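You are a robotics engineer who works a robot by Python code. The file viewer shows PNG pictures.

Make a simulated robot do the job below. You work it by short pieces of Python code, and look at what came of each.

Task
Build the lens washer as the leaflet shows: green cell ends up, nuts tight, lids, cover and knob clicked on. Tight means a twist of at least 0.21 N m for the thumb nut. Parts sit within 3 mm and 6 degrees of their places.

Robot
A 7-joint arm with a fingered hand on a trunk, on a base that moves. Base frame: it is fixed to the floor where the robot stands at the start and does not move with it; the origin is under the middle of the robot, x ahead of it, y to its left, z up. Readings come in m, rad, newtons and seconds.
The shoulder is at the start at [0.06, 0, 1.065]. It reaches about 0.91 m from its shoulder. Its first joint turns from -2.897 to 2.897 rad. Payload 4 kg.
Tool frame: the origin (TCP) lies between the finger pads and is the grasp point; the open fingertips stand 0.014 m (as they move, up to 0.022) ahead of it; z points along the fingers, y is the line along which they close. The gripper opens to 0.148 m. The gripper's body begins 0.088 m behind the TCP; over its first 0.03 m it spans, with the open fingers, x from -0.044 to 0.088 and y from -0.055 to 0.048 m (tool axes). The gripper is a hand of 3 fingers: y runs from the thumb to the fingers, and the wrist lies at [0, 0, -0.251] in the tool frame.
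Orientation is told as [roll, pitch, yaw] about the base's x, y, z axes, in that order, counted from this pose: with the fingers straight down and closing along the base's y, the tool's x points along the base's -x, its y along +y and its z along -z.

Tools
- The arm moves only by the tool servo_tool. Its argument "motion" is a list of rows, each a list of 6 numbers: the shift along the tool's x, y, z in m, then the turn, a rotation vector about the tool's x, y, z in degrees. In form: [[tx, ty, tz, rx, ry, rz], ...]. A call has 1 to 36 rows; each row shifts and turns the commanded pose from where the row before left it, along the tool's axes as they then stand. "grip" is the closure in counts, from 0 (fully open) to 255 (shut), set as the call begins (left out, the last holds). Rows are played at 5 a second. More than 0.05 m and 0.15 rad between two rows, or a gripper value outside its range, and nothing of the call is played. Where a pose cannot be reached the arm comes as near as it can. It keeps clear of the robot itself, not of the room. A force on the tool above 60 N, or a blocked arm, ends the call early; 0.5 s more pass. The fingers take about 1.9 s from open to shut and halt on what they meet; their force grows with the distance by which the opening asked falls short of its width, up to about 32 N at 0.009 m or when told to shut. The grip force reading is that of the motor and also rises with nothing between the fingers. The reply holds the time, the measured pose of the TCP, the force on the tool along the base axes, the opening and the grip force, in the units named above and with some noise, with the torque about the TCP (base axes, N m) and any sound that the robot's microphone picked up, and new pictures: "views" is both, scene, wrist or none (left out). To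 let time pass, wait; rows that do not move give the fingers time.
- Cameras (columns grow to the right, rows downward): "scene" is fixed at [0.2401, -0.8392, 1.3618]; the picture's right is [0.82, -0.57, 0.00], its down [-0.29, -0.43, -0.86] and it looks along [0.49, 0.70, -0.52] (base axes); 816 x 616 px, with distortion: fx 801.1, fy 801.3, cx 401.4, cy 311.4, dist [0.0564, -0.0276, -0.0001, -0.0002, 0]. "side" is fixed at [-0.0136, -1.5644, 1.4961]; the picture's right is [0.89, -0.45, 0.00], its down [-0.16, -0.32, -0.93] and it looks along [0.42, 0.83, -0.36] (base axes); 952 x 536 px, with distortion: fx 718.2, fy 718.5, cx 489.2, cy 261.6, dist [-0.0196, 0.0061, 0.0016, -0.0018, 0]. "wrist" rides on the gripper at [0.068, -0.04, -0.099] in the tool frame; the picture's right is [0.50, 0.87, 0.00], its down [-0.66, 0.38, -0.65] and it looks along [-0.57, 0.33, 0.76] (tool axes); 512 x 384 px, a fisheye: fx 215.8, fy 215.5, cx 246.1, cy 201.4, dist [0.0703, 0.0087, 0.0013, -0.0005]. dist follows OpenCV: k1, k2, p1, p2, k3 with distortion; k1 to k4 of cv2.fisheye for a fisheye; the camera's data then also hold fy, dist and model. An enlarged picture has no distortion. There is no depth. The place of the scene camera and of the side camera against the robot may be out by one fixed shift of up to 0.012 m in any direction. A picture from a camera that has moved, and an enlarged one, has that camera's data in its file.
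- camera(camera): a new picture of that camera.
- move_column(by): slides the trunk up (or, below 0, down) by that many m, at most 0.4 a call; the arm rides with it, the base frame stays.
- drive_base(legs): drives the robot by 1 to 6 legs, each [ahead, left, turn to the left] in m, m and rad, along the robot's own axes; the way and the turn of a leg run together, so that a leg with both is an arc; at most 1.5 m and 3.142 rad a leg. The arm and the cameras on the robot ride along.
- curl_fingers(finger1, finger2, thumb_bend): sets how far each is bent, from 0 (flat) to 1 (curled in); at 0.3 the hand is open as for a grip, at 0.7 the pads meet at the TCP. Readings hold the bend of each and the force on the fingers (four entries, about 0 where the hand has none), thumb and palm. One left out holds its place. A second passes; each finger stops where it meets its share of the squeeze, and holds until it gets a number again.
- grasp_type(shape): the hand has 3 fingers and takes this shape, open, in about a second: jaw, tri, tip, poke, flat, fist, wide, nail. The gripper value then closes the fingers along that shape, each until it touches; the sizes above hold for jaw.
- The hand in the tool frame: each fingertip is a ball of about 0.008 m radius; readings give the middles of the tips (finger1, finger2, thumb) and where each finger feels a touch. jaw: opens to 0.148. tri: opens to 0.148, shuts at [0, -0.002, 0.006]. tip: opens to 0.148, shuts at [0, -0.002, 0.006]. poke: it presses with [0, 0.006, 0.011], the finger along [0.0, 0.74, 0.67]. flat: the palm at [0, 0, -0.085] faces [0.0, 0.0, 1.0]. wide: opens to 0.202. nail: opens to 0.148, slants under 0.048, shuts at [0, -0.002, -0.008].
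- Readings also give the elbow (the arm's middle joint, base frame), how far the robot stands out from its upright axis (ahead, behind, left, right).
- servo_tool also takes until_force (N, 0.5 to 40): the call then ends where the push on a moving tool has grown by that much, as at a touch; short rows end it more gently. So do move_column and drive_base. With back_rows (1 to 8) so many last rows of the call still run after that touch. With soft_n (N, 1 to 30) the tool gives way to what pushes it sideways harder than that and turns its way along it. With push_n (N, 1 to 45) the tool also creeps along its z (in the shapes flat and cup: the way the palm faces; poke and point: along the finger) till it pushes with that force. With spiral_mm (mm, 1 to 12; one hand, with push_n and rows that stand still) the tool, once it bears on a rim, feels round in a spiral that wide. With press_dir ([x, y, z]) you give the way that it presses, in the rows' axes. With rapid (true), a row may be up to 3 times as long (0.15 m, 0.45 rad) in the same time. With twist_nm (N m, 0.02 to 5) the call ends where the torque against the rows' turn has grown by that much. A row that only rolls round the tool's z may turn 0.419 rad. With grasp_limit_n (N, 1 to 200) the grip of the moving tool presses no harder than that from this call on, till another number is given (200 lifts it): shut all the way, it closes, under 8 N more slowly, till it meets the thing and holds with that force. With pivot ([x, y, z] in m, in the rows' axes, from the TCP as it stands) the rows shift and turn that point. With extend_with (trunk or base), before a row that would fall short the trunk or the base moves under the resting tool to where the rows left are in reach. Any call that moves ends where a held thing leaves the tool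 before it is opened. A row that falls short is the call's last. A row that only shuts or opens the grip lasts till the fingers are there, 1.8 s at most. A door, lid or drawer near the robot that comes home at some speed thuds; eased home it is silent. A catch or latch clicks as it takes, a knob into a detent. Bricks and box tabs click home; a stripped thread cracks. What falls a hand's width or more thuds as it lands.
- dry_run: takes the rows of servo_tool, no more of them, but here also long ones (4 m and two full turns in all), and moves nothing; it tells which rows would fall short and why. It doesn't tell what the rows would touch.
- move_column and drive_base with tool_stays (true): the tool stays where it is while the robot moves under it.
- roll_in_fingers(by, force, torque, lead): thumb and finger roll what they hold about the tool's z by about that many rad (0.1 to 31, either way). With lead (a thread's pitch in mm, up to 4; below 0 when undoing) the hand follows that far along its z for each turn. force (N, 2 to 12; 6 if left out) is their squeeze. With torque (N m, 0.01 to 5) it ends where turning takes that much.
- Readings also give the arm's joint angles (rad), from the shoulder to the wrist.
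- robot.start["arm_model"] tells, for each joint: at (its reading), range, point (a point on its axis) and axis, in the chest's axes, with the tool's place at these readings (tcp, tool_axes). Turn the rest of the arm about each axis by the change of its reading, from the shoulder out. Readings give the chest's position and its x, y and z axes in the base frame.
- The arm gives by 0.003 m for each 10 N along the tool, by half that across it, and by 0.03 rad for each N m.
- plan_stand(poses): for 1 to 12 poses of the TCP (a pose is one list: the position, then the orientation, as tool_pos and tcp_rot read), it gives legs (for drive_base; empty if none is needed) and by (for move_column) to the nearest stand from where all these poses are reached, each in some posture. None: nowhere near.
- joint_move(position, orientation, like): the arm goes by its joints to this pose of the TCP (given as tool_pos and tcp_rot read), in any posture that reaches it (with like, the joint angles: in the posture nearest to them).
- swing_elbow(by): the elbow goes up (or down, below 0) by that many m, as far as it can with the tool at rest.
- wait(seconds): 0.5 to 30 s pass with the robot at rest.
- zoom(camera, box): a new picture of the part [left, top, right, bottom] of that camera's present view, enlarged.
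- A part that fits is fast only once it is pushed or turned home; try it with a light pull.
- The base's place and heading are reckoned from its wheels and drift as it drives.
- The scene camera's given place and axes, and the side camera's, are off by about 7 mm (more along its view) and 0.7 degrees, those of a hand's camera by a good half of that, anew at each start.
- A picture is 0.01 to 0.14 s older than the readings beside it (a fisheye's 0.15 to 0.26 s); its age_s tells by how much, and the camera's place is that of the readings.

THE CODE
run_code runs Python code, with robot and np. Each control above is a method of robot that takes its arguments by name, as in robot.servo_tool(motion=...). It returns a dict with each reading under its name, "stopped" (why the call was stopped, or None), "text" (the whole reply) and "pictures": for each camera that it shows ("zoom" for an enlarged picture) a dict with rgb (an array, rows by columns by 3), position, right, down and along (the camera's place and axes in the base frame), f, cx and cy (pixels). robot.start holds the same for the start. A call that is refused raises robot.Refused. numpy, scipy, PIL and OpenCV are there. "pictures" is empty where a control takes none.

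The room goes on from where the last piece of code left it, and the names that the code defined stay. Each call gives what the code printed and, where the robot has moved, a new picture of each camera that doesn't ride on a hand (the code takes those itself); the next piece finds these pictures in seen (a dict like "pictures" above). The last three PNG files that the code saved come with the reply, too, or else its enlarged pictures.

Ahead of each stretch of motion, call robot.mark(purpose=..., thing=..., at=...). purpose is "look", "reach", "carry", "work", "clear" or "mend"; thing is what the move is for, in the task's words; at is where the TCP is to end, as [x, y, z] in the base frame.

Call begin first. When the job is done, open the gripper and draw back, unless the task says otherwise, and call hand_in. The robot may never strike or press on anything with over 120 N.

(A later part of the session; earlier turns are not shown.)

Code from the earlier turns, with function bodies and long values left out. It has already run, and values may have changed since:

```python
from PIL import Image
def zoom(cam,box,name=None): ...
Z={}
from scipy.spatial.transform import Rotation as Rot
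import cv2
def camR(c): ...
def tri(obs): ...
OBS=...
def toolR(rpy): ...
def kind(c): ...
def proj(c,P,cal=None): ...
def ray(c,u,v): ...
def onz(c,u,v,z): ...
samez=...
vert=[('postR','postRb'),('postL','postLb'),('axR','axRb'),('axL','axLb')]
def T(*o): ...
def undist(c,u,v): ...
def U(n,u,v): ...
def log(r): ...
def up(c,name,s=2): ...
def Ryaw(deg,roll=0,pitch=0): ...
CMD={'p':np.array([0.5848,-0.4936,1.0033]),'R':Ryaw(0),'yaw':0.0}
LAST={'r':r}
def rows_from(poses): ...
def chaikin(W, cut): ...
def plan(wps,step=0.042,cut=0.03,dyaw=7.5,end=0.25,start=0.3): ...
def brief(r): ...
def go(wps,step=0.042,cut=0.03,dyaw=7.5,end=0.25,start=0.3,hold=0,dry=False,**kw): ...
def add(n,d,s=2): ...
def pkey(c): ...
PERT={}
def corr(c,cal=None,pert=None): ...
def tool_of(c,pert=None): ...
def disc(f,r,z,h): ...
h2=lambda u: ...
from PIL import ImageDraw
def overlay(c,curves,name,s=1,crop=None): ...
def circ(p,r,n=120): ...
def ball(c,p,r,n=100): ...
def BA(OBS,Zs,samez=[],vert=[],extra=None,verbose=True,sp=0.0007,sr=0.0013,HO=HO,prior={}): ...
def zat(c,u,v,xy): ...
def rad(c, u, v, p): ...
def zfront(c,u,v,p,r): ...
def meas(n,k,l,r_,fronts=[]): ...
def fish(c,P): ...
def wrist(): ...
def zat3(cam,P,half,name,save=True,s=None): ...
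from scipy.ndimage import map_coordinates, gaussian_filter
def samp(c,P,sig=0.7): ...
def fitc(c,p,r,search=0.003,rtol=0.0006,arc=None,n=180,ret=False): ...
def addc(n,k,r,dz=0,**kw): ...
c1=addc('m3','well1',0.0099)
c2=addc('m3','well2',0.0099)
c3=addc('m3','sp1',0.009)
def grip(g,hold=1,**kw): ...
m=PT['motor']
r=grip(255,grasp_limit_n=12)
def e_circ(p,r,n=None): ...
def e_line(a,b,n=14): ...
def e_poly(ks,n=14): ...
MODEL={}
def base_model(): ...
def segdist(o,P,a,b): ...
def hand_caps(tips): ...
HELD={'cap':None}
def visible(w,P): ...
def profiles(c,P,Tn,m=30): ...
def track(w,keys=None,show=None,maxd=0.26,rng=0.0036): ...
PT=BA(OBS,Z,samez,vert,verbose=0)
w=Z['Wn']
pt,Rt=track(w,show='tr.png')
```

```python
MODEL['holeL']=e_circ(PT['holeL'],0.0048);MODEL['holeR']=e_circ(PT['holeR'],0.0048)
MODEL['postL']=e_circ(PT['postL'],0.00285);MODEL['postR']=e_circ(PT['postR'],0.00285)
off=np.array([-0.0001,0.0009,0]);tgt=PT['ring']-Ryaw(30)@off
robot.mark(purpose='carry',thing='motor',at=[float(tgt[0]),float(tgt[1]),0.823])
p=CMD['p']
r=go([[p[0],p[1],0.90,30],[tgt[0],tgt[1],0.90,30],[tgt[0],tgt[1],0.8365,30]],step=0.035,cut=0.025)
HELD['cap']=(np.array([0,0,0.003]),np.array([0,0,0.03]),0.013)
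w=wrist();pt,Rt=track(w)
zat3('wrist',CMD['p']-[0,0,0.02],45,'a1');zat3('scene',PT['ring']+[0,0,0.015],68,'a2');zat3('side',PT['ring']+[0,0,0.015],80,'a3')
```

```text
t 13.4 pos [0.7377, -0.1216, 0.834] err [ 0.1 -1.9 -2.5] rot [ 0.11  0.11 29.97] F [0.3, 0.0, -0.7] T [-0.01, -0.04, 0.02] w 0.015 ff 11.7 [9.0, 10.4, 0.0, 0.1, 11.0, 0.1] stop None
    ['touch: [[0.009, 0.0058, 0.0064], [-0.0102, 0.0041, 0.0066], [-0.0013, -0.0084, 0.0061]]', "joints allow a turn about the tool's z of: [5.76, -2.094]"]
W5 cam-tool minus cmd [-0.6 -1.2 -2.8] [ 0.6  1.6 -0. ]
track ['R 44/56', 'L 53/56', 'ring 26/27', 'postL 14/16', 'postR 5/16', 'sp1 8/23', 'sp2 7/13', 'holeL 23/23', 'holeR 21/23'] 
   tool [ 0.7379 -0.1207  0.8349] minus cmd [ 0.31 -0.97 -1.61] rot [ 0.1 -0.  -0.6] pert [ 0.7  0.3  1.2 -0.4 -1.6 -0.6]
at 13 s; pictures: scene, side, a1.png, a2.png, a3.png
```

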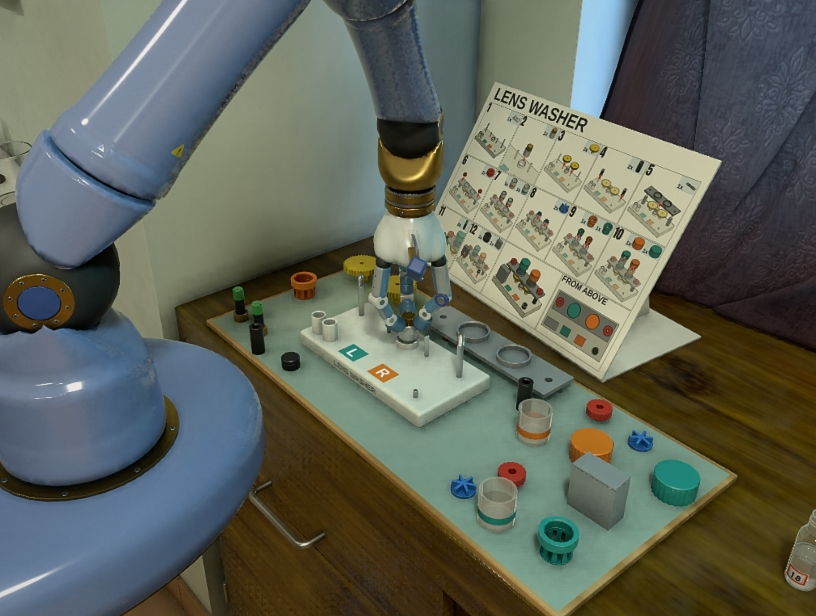

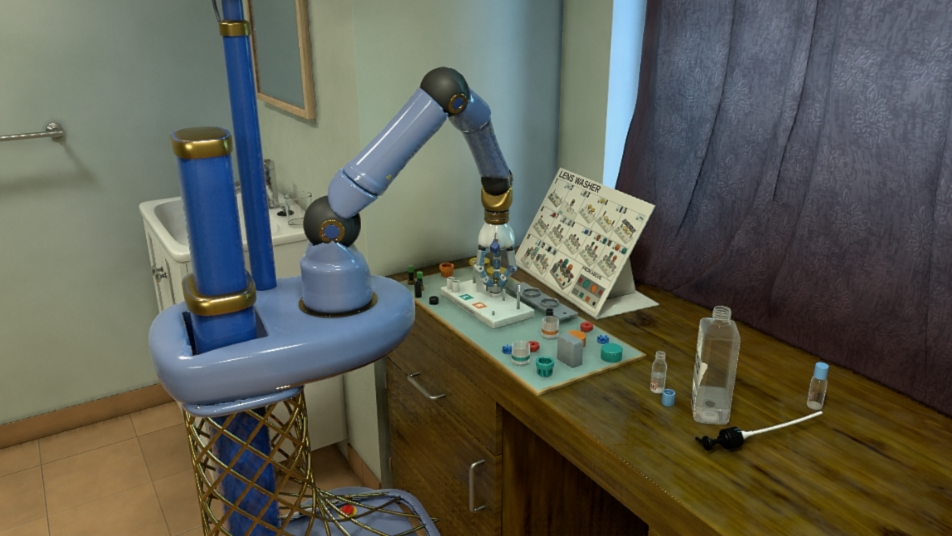

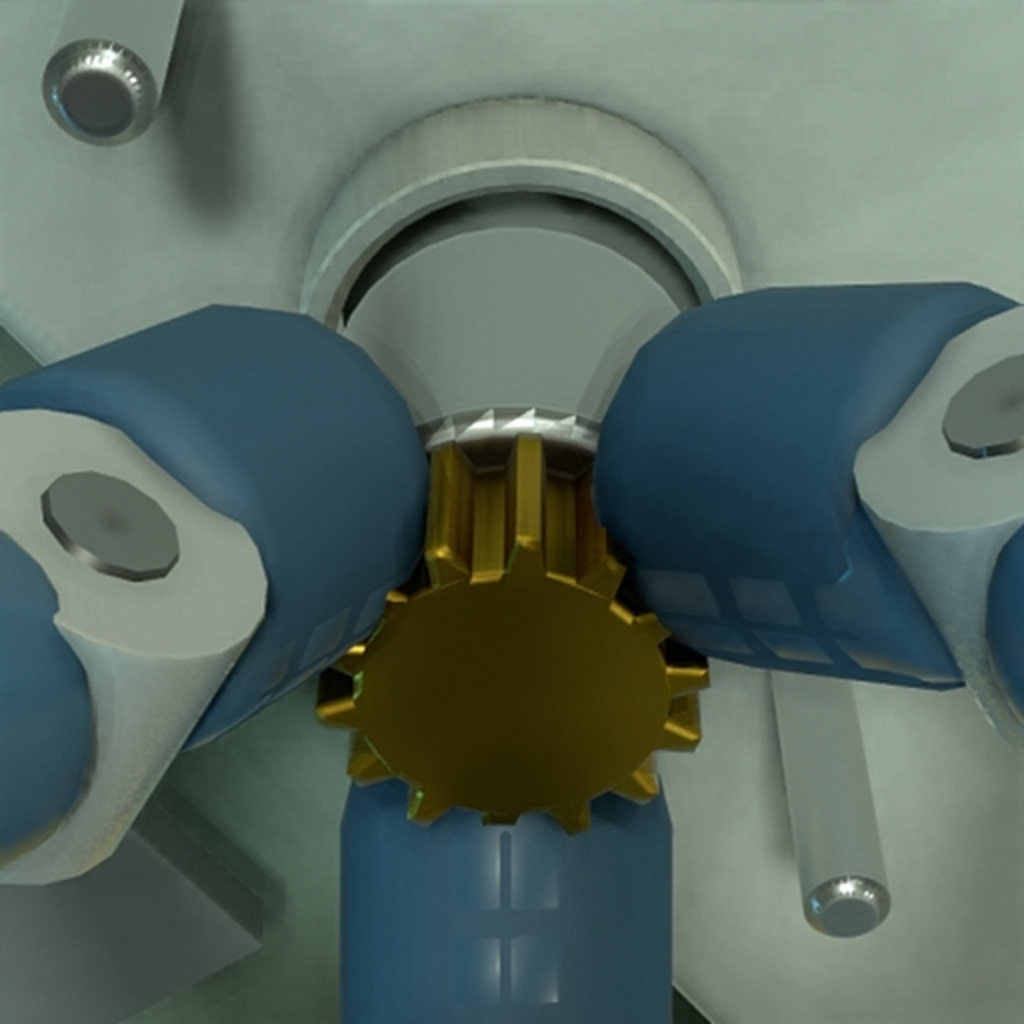

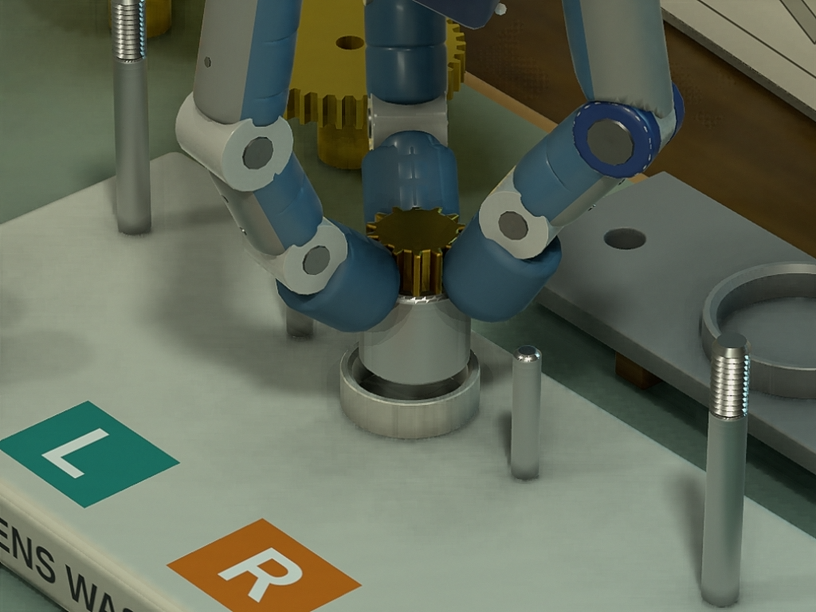

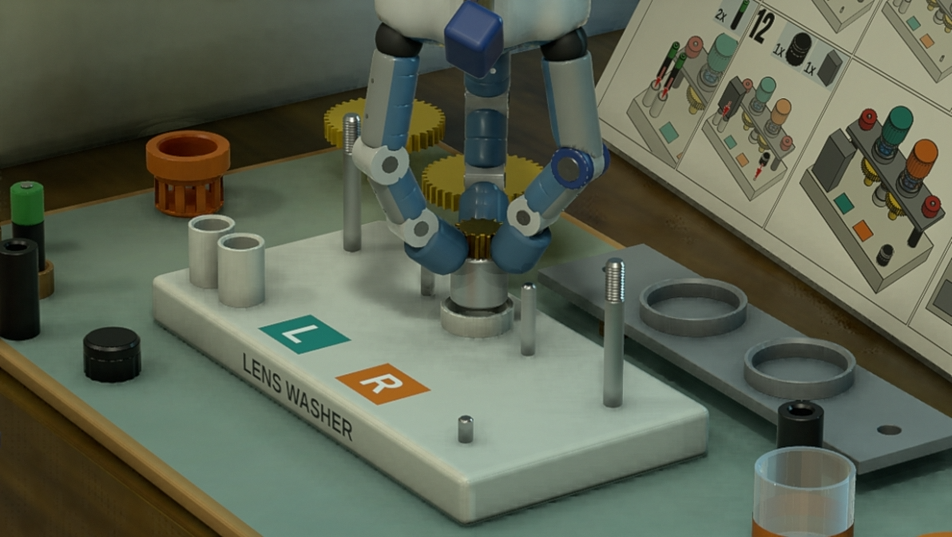

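```python
p=onz(Z['a1'],h2(512),h2(691),pt[2]-0.0027);print('top',p,'in tool',Rt.T@(p-pt)*1000,'minus ring',(p-PT['ring'])*1000)
zb=pt[2]-0.0344
for n,arc in [('a1',(185,295)),('a2',(170,300))]:
    q,R_,inl=fitc(Z[n],[p[0],p[1],zb+0.0007],0.0118,search=0.002,rtol=0,arc=arc);print(n,'bottom',(q-PT['ring'])*1000,inl)
q,R_,inl=fitc(Z['a2'],PT['ring'],0.0151,search=0.002,rtol=0,arc=(130,340));print('ring in a2',(q-PT['ring'])*1000,inl)
print('scene lateral',rad(Z['a2'],359,340,PT['ring']),rad(Z['a2'],471,340,PT['ring']),rad(Z['a2'],340,385,PT['ring']),rad(Z['a2'],481,385,PT['ring']))
for rr in (0.0125,0.0135): print(fitc(Z['y2'],PT['ring'],rr,search=0.0004,rtol=0.0005))
```

```text
top [ 0.7376 -0.1199  0.8322] in tool [-0.0982  0.8768  2.7001] minus ring [ 0.3252 -0.9954 34.9086]
a1 bottom [-1.497  -2.7578  3.9086] 1.0
a2 bottom [ 0.3011 -1.4616  3.9086] 0.7555555555555555
ring in a2 [1.0413 1.8281 0.    ] 0.39444444444444443
scene lateral 0.0108961758754548 -0.013274733418479541 0.015021264089605461 -0.015581795109546869
(array([ 0.7369, -0.1191,  0.7973]), np.float64(0.012617216711828546), np.float64(0.6))
(array([ 0.7368, -0.1188,  0.7973]), np.float64(0.012862259456032109), np.float64(0.7388888888888889))
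at 13 s; pictures: none, as the robot has not moved
```

```python
def sync(pt): CMD['p']=np.array(pt,float).copy()
def resync(r):
    CMD['p']=np.array(r['tool_pos'],float)
sync(pt)
tgt=pt[:2]+np.array([-0.0003,0.001])
r=go([[tgt[0],tgt[1],pt[2]-0.0015,30],[tgt[0],tgt[1],0.8205,30]],step=0.003,cut=0.001,start=0.6,end=0.6,until_force=5)
w=wrist();pt,Rt=track(w)
zat3('scene',PT['ring']+[0,0,0.015],68,'a2')
```

```text
t 14.8 pos [0.7379, -0.12, 0.8226] err [ 0.3 -0.3  2.1] rot [ 0.    0.11 29.97] F [-1.8, -0.3, 2.7] T [0.0, 0.01, 0.06] w 0.015 ff 12.7 [9.2, 11.1, 0.0, 0.0, 11.5, 0.1] stop None
    ['touch: [[0.0094, 0.005, 0.0065], [-0.0098, 0.0057, 0.0075], [-0.0008, -0.0096, 0.0066]]', "joints allow a turn about the tool's z of: [5.76, -2.094]"]
W6 cam-tool minus cmd [-1.2 -0.1  3. ] [-0.4  0.9  1.6]
track ['R 33/56', 'L 48/56', 'ring 9/10', 'well1 9/10', 'well2 9/10', 'postL 2/11', 'postR 7/16', 'sp1 22/35', 'holeL 23/23', 'holeR 21/23'] 
   tool [ 0.7377 -0.1195  0.8246] minus cmd [0.05 0.23 4.05] rot [ 0.3 -0.1  0.6] pert [ 1.1  0.3  0.9  0.7 -1.1 -1. ]
at 15 s; pictures: scene, side, a2.png
```

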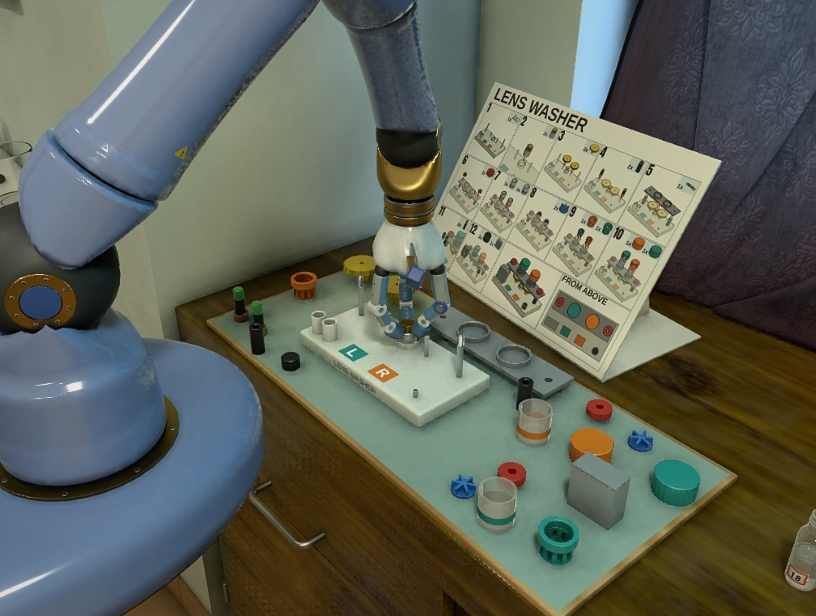

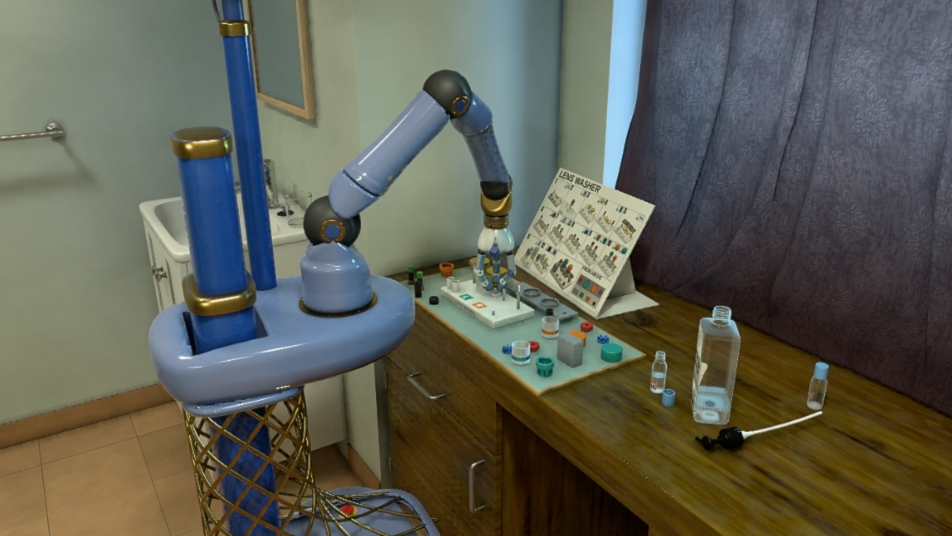

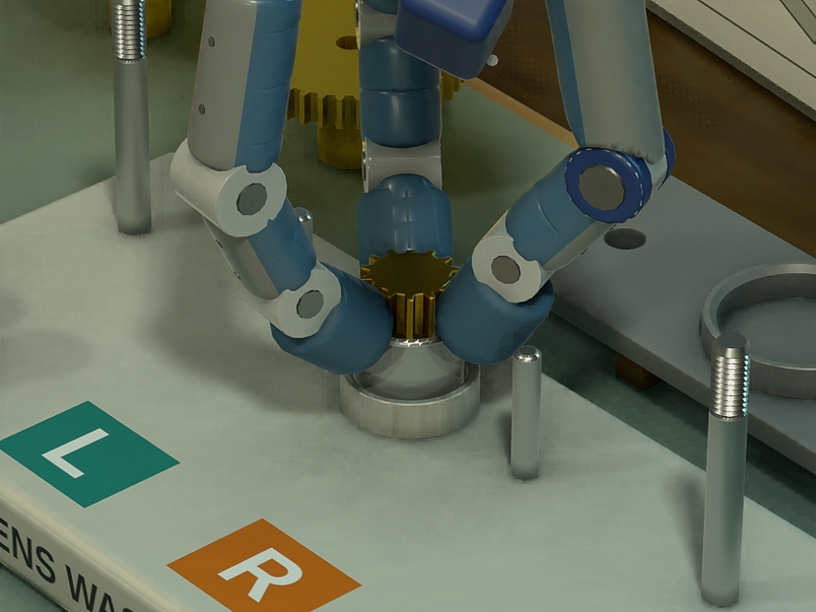

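```python
def G(wmm): return int(round(np.interp(wmm,[0,28.8,35.2,41.7,148.2],[255,205,195,185,0])))
def phase(c,p,r0,r1,n):
    a=np.radians(np.arange(0,360,0.5));rs=np.linspace(r0,r1,5)
    P=np.array(p)+rs[None,:,None]*np.c_[np.cos(a),np.sin(a),0*a][:,None,:];I=samp(c,P).mean(1);return a,I
def rect(c,p,half,name=None,px=700,marks=[]):
    g=np.linspace(-half,half,px);X,Y=np.meshgrid(g,g);P=np.stack([p[0]-Y,p[1]-X,0*X+p[2]],-1)   # up = +x, left = +y
    uv=proj(c,P.reshape(-1,3)).reshape(px,px,2).astype(np.float32);im=Image.fromarray(cv2.remap(c['rgb'],uv[...,0],uv[...,1],cv2.INTER_CUBIC));d=ImageDraw.Draw(im)
    for m in marks:
        for q in np.atleast_2d(m):
            u,v=(px-1)/2-(q[1]-p[1])/half*(px-1)/2,(px-1)/2-(q[0]-p[0])/half*(px-1)/2;d.ellipse([u-1.5,v-1.5,u+1.5,v+1.5],fill=(255,0,0))
    if name: im.save(name)
    return im
CMD['p']=CMD['p']+np.array([0,0,0.0016])
robot.mark(purpose='clear',thing='motor',at=[0.7377,-0.1197,0.823])
r=grip(G(27));HELD['cap']=None
w=wrist();pt,Rt=track(w);zat3('wrist',PT['ring']+[0,0,0.023],45,'a1',save=False)
g2=PT['gear2']
robot.mark(purpose='reach',thing='gear',at=[float(g2[0]),float(g2[1]),0.80])
p=CMD['p']
r=go([[p[0],p[1],0.852,30]],step=0.02,end=0.6)
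r=go([[p[0]+0.02,p[1]+0.03,0.875,29],[g2[0],g2[1],0.875,27],[g2[0],g2[1],0.830,27]],grip=G(68),start=0.5)
w=wrist();pt,Rt=track(w,keys=[k for k in MODEL if k!='gear2'])
zat3('wrist',g2,70,'b1');zat3('scene',PT['ring']+[0,0,0.015],68,'a2')
pm=np.r_[PT['ring'][:2],0.8203];rect(Z['a1'],pm,0.016,'a1r.png',marks=[pm,circ(pm,0.0108,72)])
```

```text
t 16.0 pos [0.7387, -0.1192, 0.8207] err [ 1.1  0.5 -1.4] rot [ 0.    0.   29.97] F [-0.5, -0.4, 0.5] T [-0.01, -0.02, -0.04] w 0.0297 ff 0.1 [0.0, 0.0, 0.0, 0.0, 0.1, 0.1] stop None
    ['mean force: [-0.12, 0.09, 1.61]', "joints allow a turn about the tool's z of: [5.76, -2.094]"]
   tips r [22.8 21.9 23. ] z [4.8 5.8 5.5] centre [ 0.52 -0.41] dia 29.2
W7 cam-tool minus cmd [-0.7 -0.2 -0.7] [-0.3  0.6 -1.2]
track ['R 33/56', 'L 39/49', 'ring 25/39', 'postL 1/16', 'postR 8/16', 'sp1 26/39', 'holeL 17/23', 'holeR 22/23'] 
   tool [ 0.7377 -0.1195  0.8217] minus cmd [ 0.04  0.23 -0.45] rot [-0.1 -0.5 -0.3] pert [ 0.7  0.3  0.2  0.1 -1.1  0.8]
t 17.2 pos [0.7373, -0.1193, 0.8514] err [-0.3  0.4 -0.6] rot [ 0.    0.   29.97] F [0.2, 0.9, -0.4] T [0.0, 0.0, 0.02] w 0.0294 ff 0.0 [0.1, 0.0, 0.0, 0.0, 0.0, 0.0] stop None
    ["joints allow a turn about the tool's z of: [5.76, -2.094]"]
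t 19.1 pos [0.8068, 0.0077, 0.8303] err [0.  0.1 0.3] rot [ 0.06 -0.06 27.16] F [0.6, 0.5, 0.3] T [0.01, 0.02, 0.0] w 0.0673 ff 0.1 [0.0, 0.1, 0.1, 0.0, 0.0, 0.0] stop None
    ["joints allow a turn about the tool's z of: [5.236, -2.094]"]
W8 cam-tool minus cmd [-0.2  0.2  0.6] [ 2.2 -0.6  1.5]
track ['well1 22/28', 'postL 4/16', 'holeL 18/23', 'gear1 7/17'] 
   tool [0.8063 0.008  0.8299] minus cmd [-0.46  0.43 -0.06] rot [ 1.6 -0.5  1.3] pert [-0.2  0.3 -0.6 -0.6  0.1 -0.2]
at 19 s; pictures: scene, side, b1.png, a2.png, a1r.png
```

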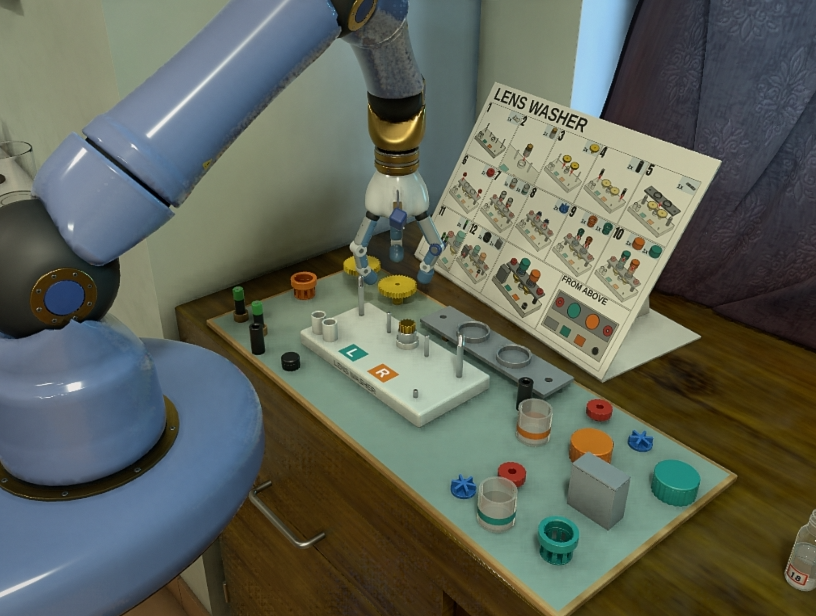

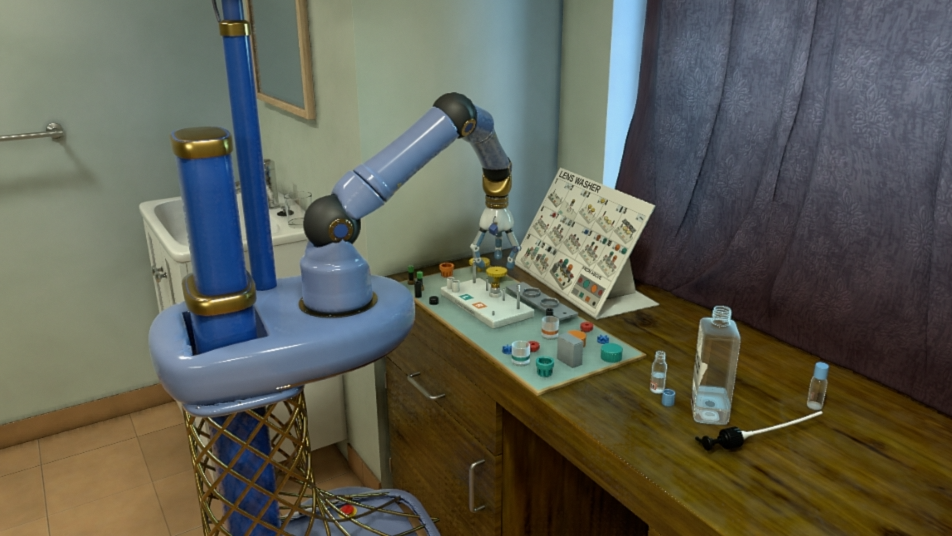

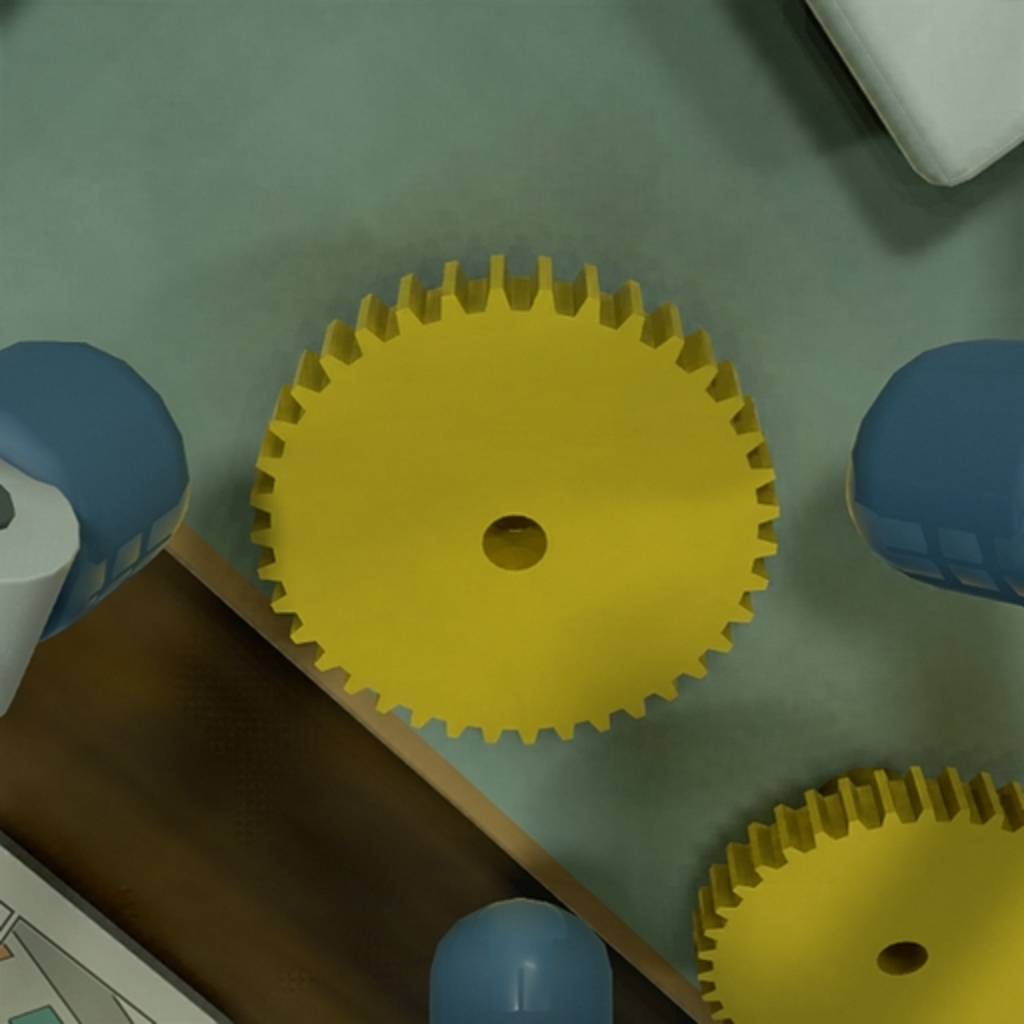

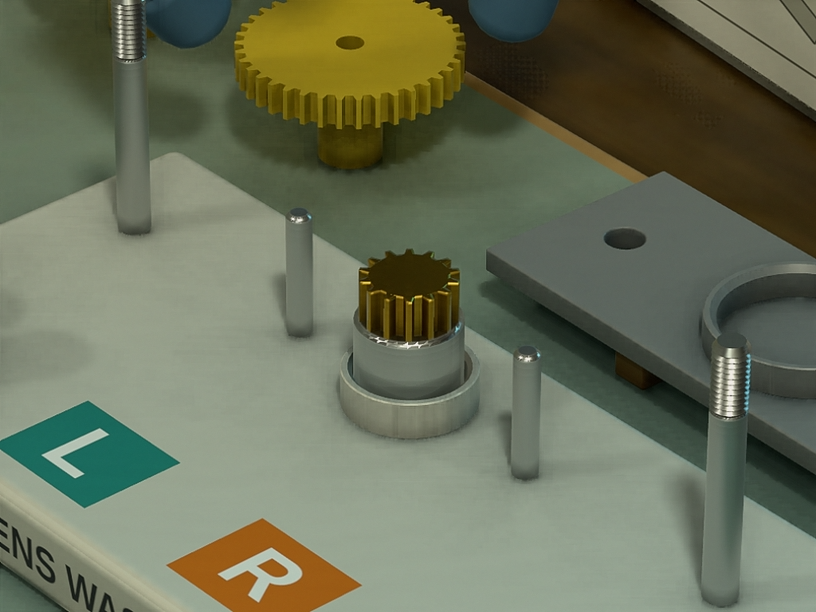

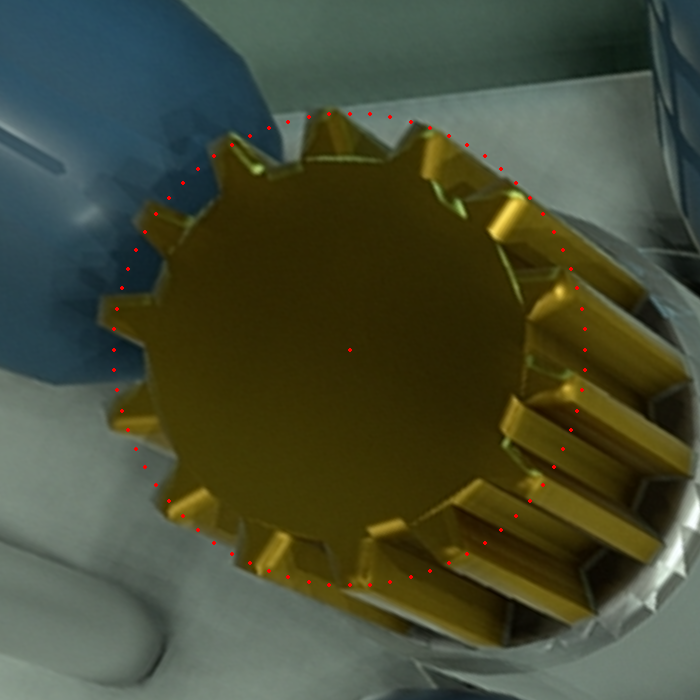

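```python
def gear_phase(c,p,az0,az1):
    a=np.radians(np.arange(az0,az1,0.25));rs=np.linspace(0.0266,0.0278,5)
    I=samp(c,np.array(p)+rs[None,:,None]*np.c_[np.cos(a),np.sin(a),0*a][:,None,:]).mean(1);y=np.nan_to_num(I[:,0]+I[:,1]-1.5*I[:,2]);y=y-gaussian_filter(y,36)
    out=[]
    for n in (40,):
        z=(y*np.exp(1j*n*a)).mean();out.append((n,round(np.degrees(np.angle(z))/n%(360/n),2),round(abs(z),2)))
    return out
q,R_,inl=fitc(Z['b1'],PT['gear2'],0.0034,search=0.002,rtol=0.0002);print(q,R_,inl,(q-pt)*1000)
for a0 in (-30,20,80,200): print(a0,gear_phase(Z['b1'],q,a0,a0+63))
q1,R_,inl=fitc(Z['b1'],PT['gear1'],0.0034,search=0.002,rtol=0.0002);print(q1,inl)
print(gear_phase(Z['p2'],fitc(Z['p2'],PT['gear1'],0.0034,search=0.002,rtol=0.0002)[0],10,100),gear_phase(Z['p2'],fitc(Z['p2'],PT['gear2'],0.0034,search=0.002,rtol=0.0002)[0],10,100))
```

```text
[0.8069 0.0076 0.7979] 0.0034097372147773113 1.0 [  0.5493  -0.4101 -32.062 ]
-30 [(40, np.float64(3.07), np.float64(1.26))]
20 [(40, np.float64(5.8), np.float64(1.91))]
80 [(40, np.float64(0.2), np.float64(1.49))]
200 [(40, np.float64(6.06), np.float64(0.65))]
[0.7989 0.092  0.7979] 0.8833333333333333
[(40, np.float64(5.96), np.float64(1.14))] [(40, np.float64(6.12), np.float64(1.21))]
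at 19 s; pictures: none, as the robot has not moved
```

```python
sync(pt)
r=go([[q[0],q[1],0.815,24],[q[0],q[1],0.8003,24]],step=0.015,cut=0.01)
r=grip(255,grasp_limit_n=12)
w=wrist();pt,Rt=track(w,keys=[k for k in MODEL if k!='gear2']);zat3('wrist',g2,70,'b1')
q,R_,inl=fitc(Z['b1'],PT['gear2'],0.0034,search=0.002,rtol=0.0002);off=Rt.T@(q-pt);print('gear top',q,R_,inl,'in tool',off*1000)
```

```text
t 20.4 pos [0.8075, 0.007, 0.8] err [ 0.6 -0.6 -0.3] rot [ 0.17 -0.06 24.35] F [0.2, 0.2, -0.3] T [0.0, 0.04, 0.02] w 0.0673 ff 0.0 [0.1, 0.0, 0.0, 0.1, 0.0, 0.0] stop None
    ["joints allow a turn about the tool's z of: [5.236, -2.094]"]
t 21.7 pos [0.8074, 0.007, 0.8002] err [ 0.5 -0.6 -0.1] rot [ 0.17 -0.06 24.35] F [0.0, 0.0, -0.7] T [0.02, 0.01, -0.02] w 0.0496 ff 12.6 [8.3, 8.5, 0.0, 0.0, 9.0, 0.0] stop None
    ['mean force: [-0.29, -0.19, 0.1]', 'touch: [[0.0234, 0.013, 0.0048], [-0.0237, 0.0125, 0.0047], [-0.0012, -0.025, 0.0044]]', "joints allow a turn about the tool's z of: [5.236, -2.094]"]
   tips r [32.4 32.7 29.6] z [5.  5.1 5.2] centre [-0.13  1.97] dia 47.1
W9 cam-tool minus cmd [ 0.4  1.5 -0.5] [1. 1. 5.]
track ['postL 4/16', 'holeL 18/23', 'gear1 17/17'] 
   tool [0.8078 0.0073 0.8009] minus cmd [ 0.88 -0.28  0.6 ] rot [0.2 0.3 2.8] pert [ 0.3 -1.6  1.1 -0.8 -0.7 -2.1]
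gear top [0.8067 0.0083 0.7979] 0.003443619031780313 0.9944444444444445 in tool [0.5464 1.315  3.0177]
at 22 s; pictures: scene, side, b1.png
```

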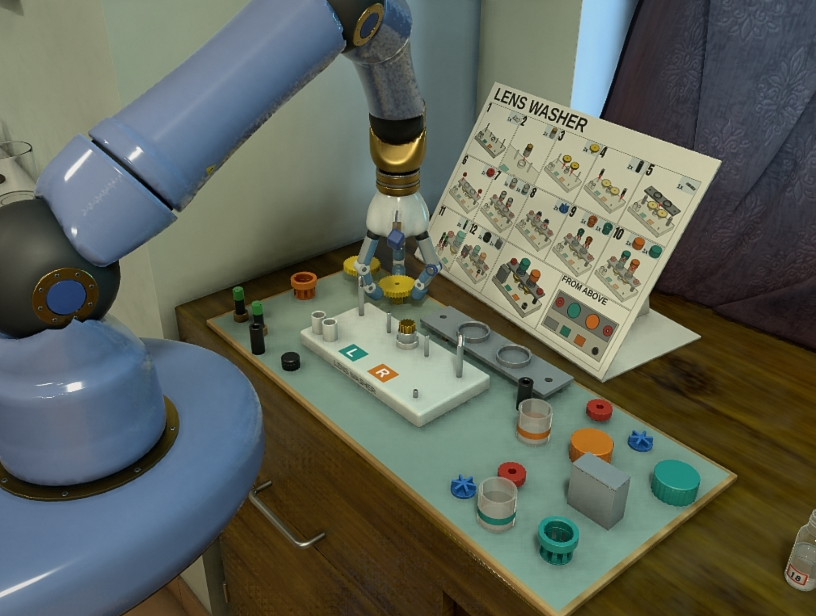

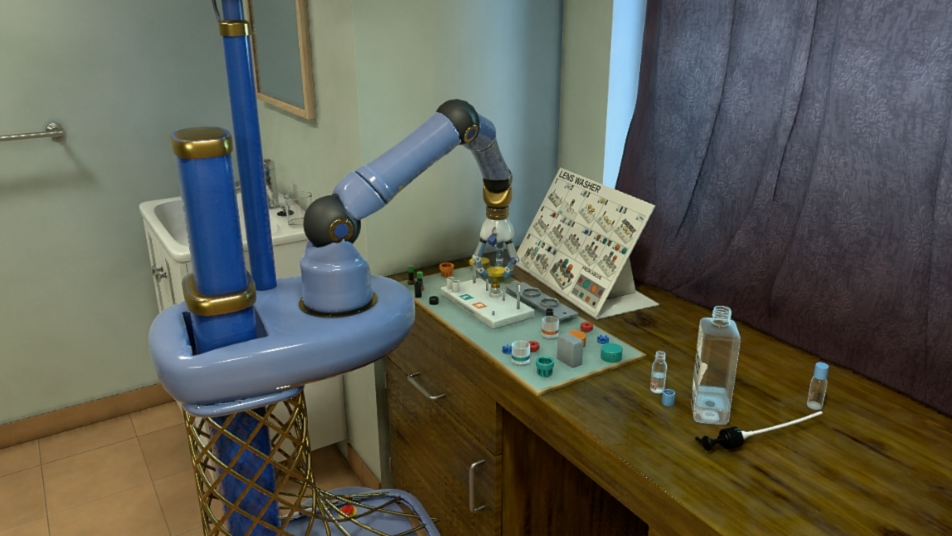

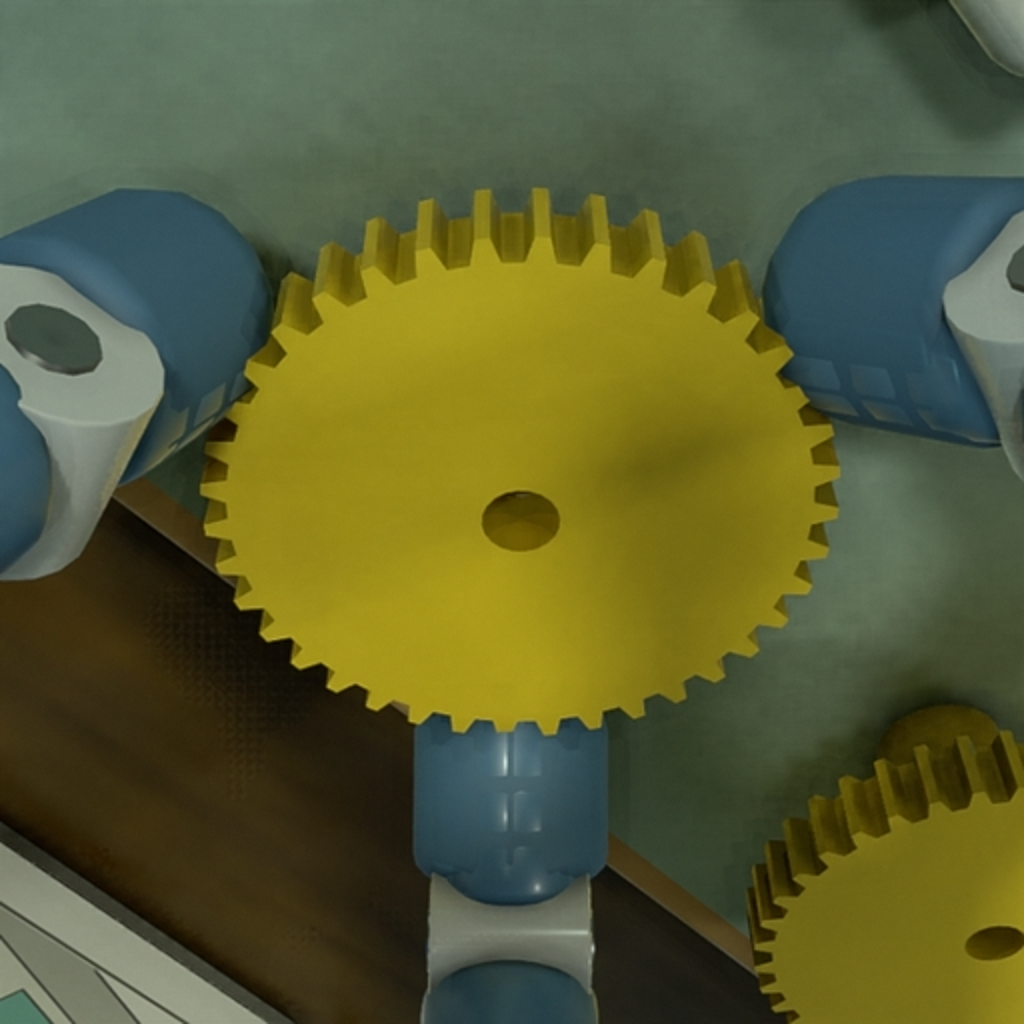

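```python
sync(pt);MODEL.pop('gear2');MODEL.pop('ring')
MODEL['axL']=e_circ(PT['axL'],0.0018);MODEL['axR']=e_circ(PT['axR'],0.0018);MODEL['pin']=e_circ(PT['pin'],0.0018)
tgt=PT['axR']-Ryaw(25.5)@(off*[1,1,0])
robot.mark(purpose='carry',thing='gear',at=[float(tgt[0]),float(tgt[1]),0.823])
p=CMD['p']
r=go([[p[0],p[1],0.880,24],[tgt[0],tgt[1],0.880,25.5],[tgt[0],tgt[1],0.8575,25.5]],step=0.035,cut=0.025,end=0.15)
HELD['cap']=(np.array([0,0,0.003]),np.array([0,0,0.01]),0.03)
w=wrist();pt,Rt=track(w,keys=[k for k in MODEL if k!='axR'])
zat3('wrist',CMD['p']-[0,0,0.003],70,'b1',save=False);zat3('scene',PT['axR']+[0,0,0.010],68,'a2');zat3('side',PT['axR']+[0,0,0.015],80,'a3')
q,R_,inl=fitc(Z['b1'],pt+Rt@off,0.0034,search=0.002,rtol=0.0002);print('gear top',q,R_,inl,'in tool',Rt.T@(q-pt)*1000,'minus axle',(q-PT['axR'])*1000)
print(gear_phase(Z['b1'],q,25,88))
```

```text
t 24.3 pos [0.7439, -0.1565, 0.8553] err [ 1.3  0.2 -2.2] rot [ 0.17  0.11 25.44] F [-0.1, 0.1, -0.5] T [-0.05, -0.02, -0.02] w 0.0487 ff 12.3 [9.7, 10.1, 0.0, 0.1, 10.6, 0.0] stop None
    ['touch: [[0.0232, 0.0132, 0.0053], [-0.0237, 0.0133, 0.0049], [-0.001, -0.0251, 0.0065]]', "joints allow a turn about the tool's z of: [5.76, -2.094]"]
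W10 cam-tool minus cmd [-1.5  0.2 -1.7] [ 0.9  2.6 -2. ]
track ['R 43/56', 'L 33/34', 'postR 6/16', 'sp2 24/43', 'holeR 17/23', 'axL 8/16', 'pin 7/16'] 
   tool [ 0.7426 -0.1562  0.8571] minus cmd [-0.07  0.52 -0.43] rot [ 0.8  0.7 -2.4] pert [ 1.3  0.3  1.2 -0.1 -1.9 -0.5]
gear top [ 0.7426 -0.1548  0.8541] 0.0034594764392176817 1.0 in tool [-0.6786  1.2773  3.0173] minus axle [ 1.0515  1.0151 34.9866]
[(40, np.float64(7.03), np.float64(1.88))]
at 24 s; pictures: scene, side, a2.png, a3.png
```

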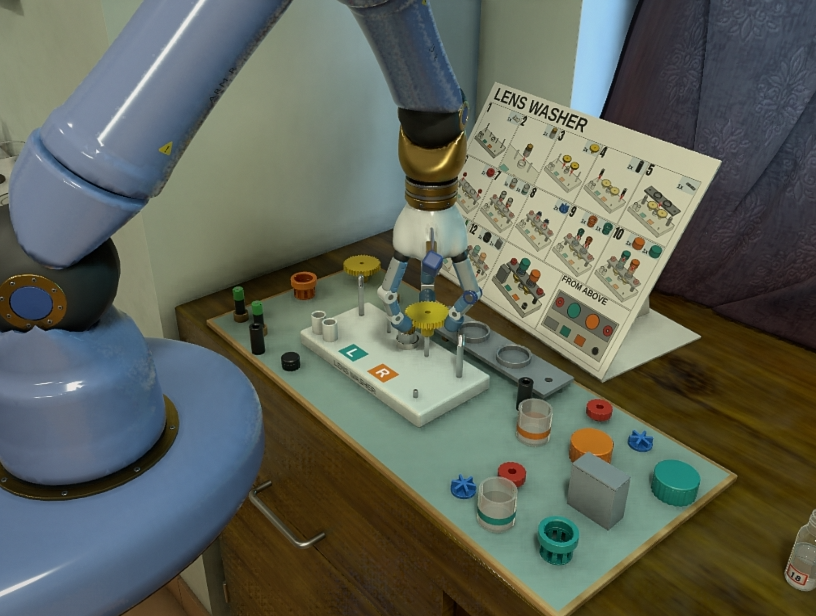

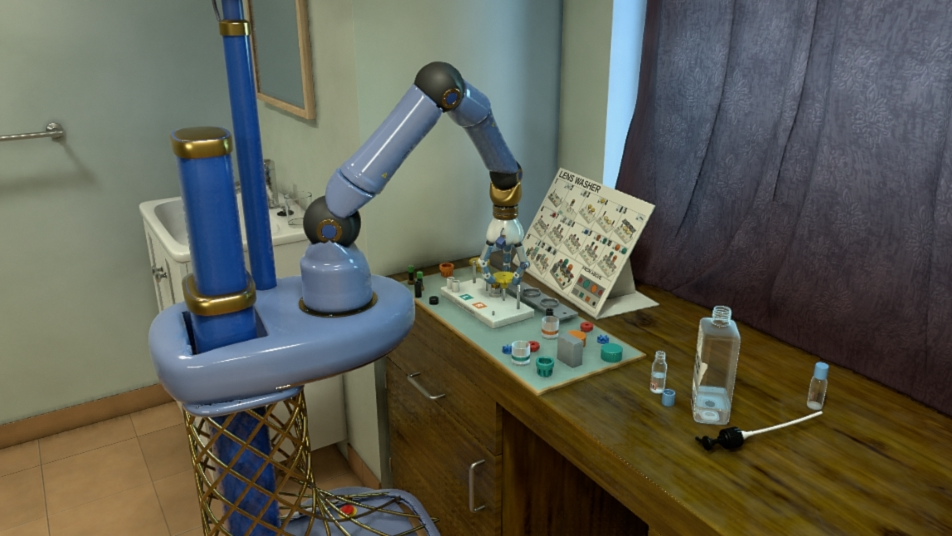

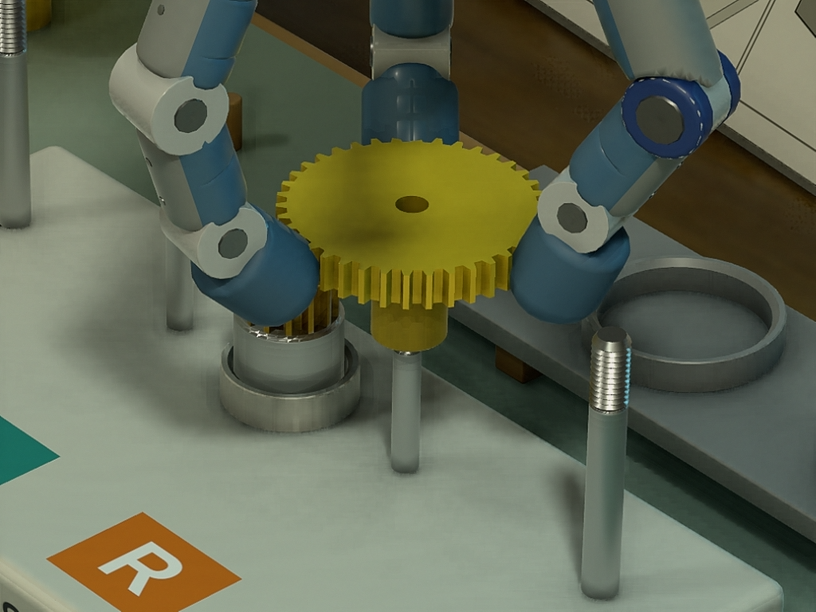

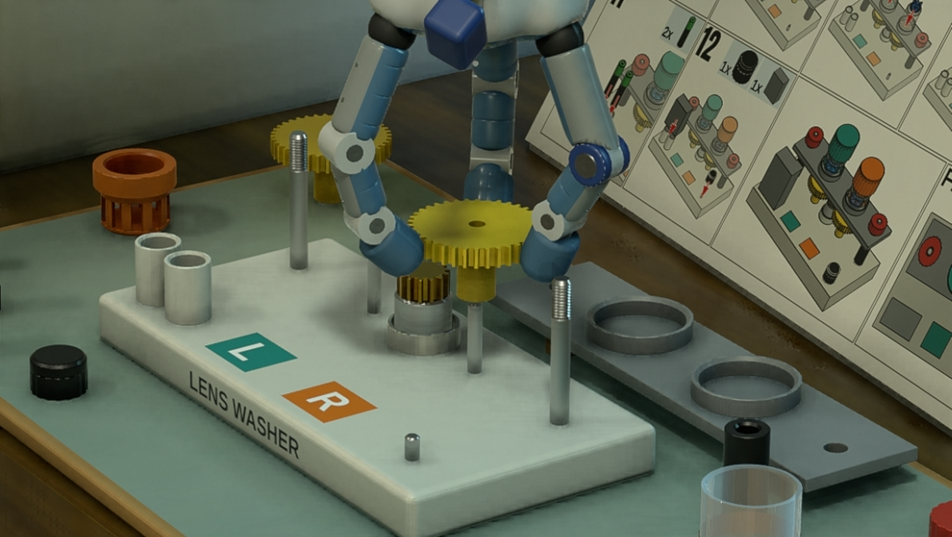

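```python
def tric(cs,p,r,rtol=0.0002,search=0.002,**kw):
    obs=[]
    for c in cs:
        q,R_,inl=fitc(c,p,r,search=search,rtol=rtol,**kw);obs.append((c,*proj(c,q)));print('   fit',np.round((q-p)*1000,2),'r %.2f inl %.2f'%(R_*1000,inl))
    P,res=tri(obs);print('   tri',P,[float(x) for x in res]);return P
P=tric([Z['b1'],Z['a2']],q,0.0034,search=0.004)
print('minus axle',(P-PT['axR'])*1000,'in tool',Rt.T@(P-pt)*1000)
a=Z['a2'];print('hub lateral',(rad(a,371,325,PT['axR'])+rad(a,447,325,PT['axR']))*500,'axle',(rad(a,392,400,PT['axR'])+rad(a,420,400,PT['axR']))*500,'top',rad(a,412,204,PT['axR'])*1000)
print('hub bottom z',zfront(a,408,352,P,0.0078))
def gear_size(c,p):
    a=np.radians(np.arange(0,360,0.2));rs=np.arange(0.0255,0.030,0.00005)
    I=samp(c,np.array(p)+rs[None,:,None]*np.c_[np.cos(a),np.sin(a),0*a][:,None,:]);return I
rect(Z['b1'],P,0.031,'r1.png',marks=[P,circ(P,0.0282,120)])
```

```text
fit [-0. -0.  0.] r 3.46 inl 1.00
   fit [-1.14 -1.62  0.  ] r 3.44 inl 0.96
   tri [ 0.7438 -0.1532  0.8517] [0.1, 0.1]
minus axle [ 2.185   2.5759 32.6451] in tool [-2.372   2.1999  5.3593]
hub lateral -0.27835555451232763 axle 0.012349154489618187 top -0.3650636905945934
hub bottom z 0.8204323687421213
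at 24 s; pictures: r1.png
```

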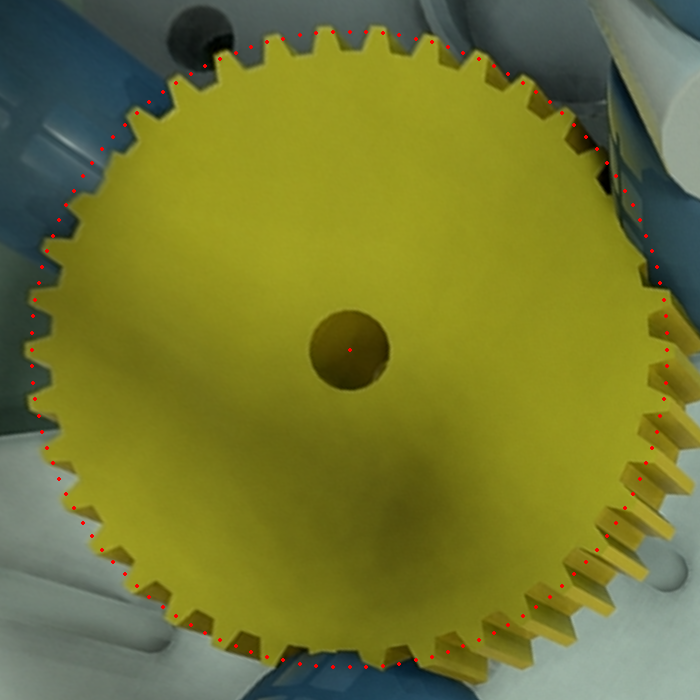

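```python
def down(xy,z,yaw=None,f=4,step=0.004,first=0.0012,**kw):
    yaw=CMD['yaw'] if yaw is None else yaw;p=CMD['p']
    r=go([[xy[0],xy[1],p[2]-first,yaw],[xy[0],xy[1],z,yaw]],step=step,cut=0.0008,start=0.4,end=0.6,until_force=f,**kw)
    if r['stopped']: CMD['p'][2]=r['tool_pos'][2]+0.0005
    return r
sync(pt)
r=down(pt[:2]+[-0.00105,-0.00095],0.8225,yaw=26.1)
w=wrist();pt,Rt=track(w,keys=[k for k in MODEL if k!='axR'])
zat3('wrist',CMD['p']-[0,0,0.003],70,'b1');zat3('scene',PT['axR']+[0,0,0.0],68,'a2')
```

```text
t 27.0 pos [0.7415, -0.1572, 0.8232] err [-0.  -0.   0.7] rot [ 0.11 -0.11 25.84] F [1.4, 1.4, 0.9] T [0.07, 0.0, 0.0] w 0.0487 ff 11.9 [8.7, 12.1, 0.1, 0.0, 10.8, 0.0] stop None
    ['touch: [[0.0226, 0.0135, 0.005], [-0.025, 0.0137, 0.0052], [-0.0011, -0.0251, 0.0057]]', "joints allow a turn about the tool's z of: [5.76, -2.094]"]
W11 cam-tool minus cmd [-1.2 -0.4  0.9] [ 0.8  2.1 -3.4]
track ['R 34/56', 'L 20/21', 'well1 13/14', 'well2 8/8', 'postR 3/16', 'sp2 26/43', 'holeL 22/23', 'holeR 10/23', 'axL 3/16', 'pin 8/16'] 
   tool [ 0.7413 -0.1568  0.823 ] minus cmd [-0.23  0.4   0.46] rot [ 1.3  0.9 -3.6] pert [ 0.8  0.8 -0.5  0.4 -1.2 -0.2]
at 27 s; pictures: scene, side, b1.png, a2.png
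```

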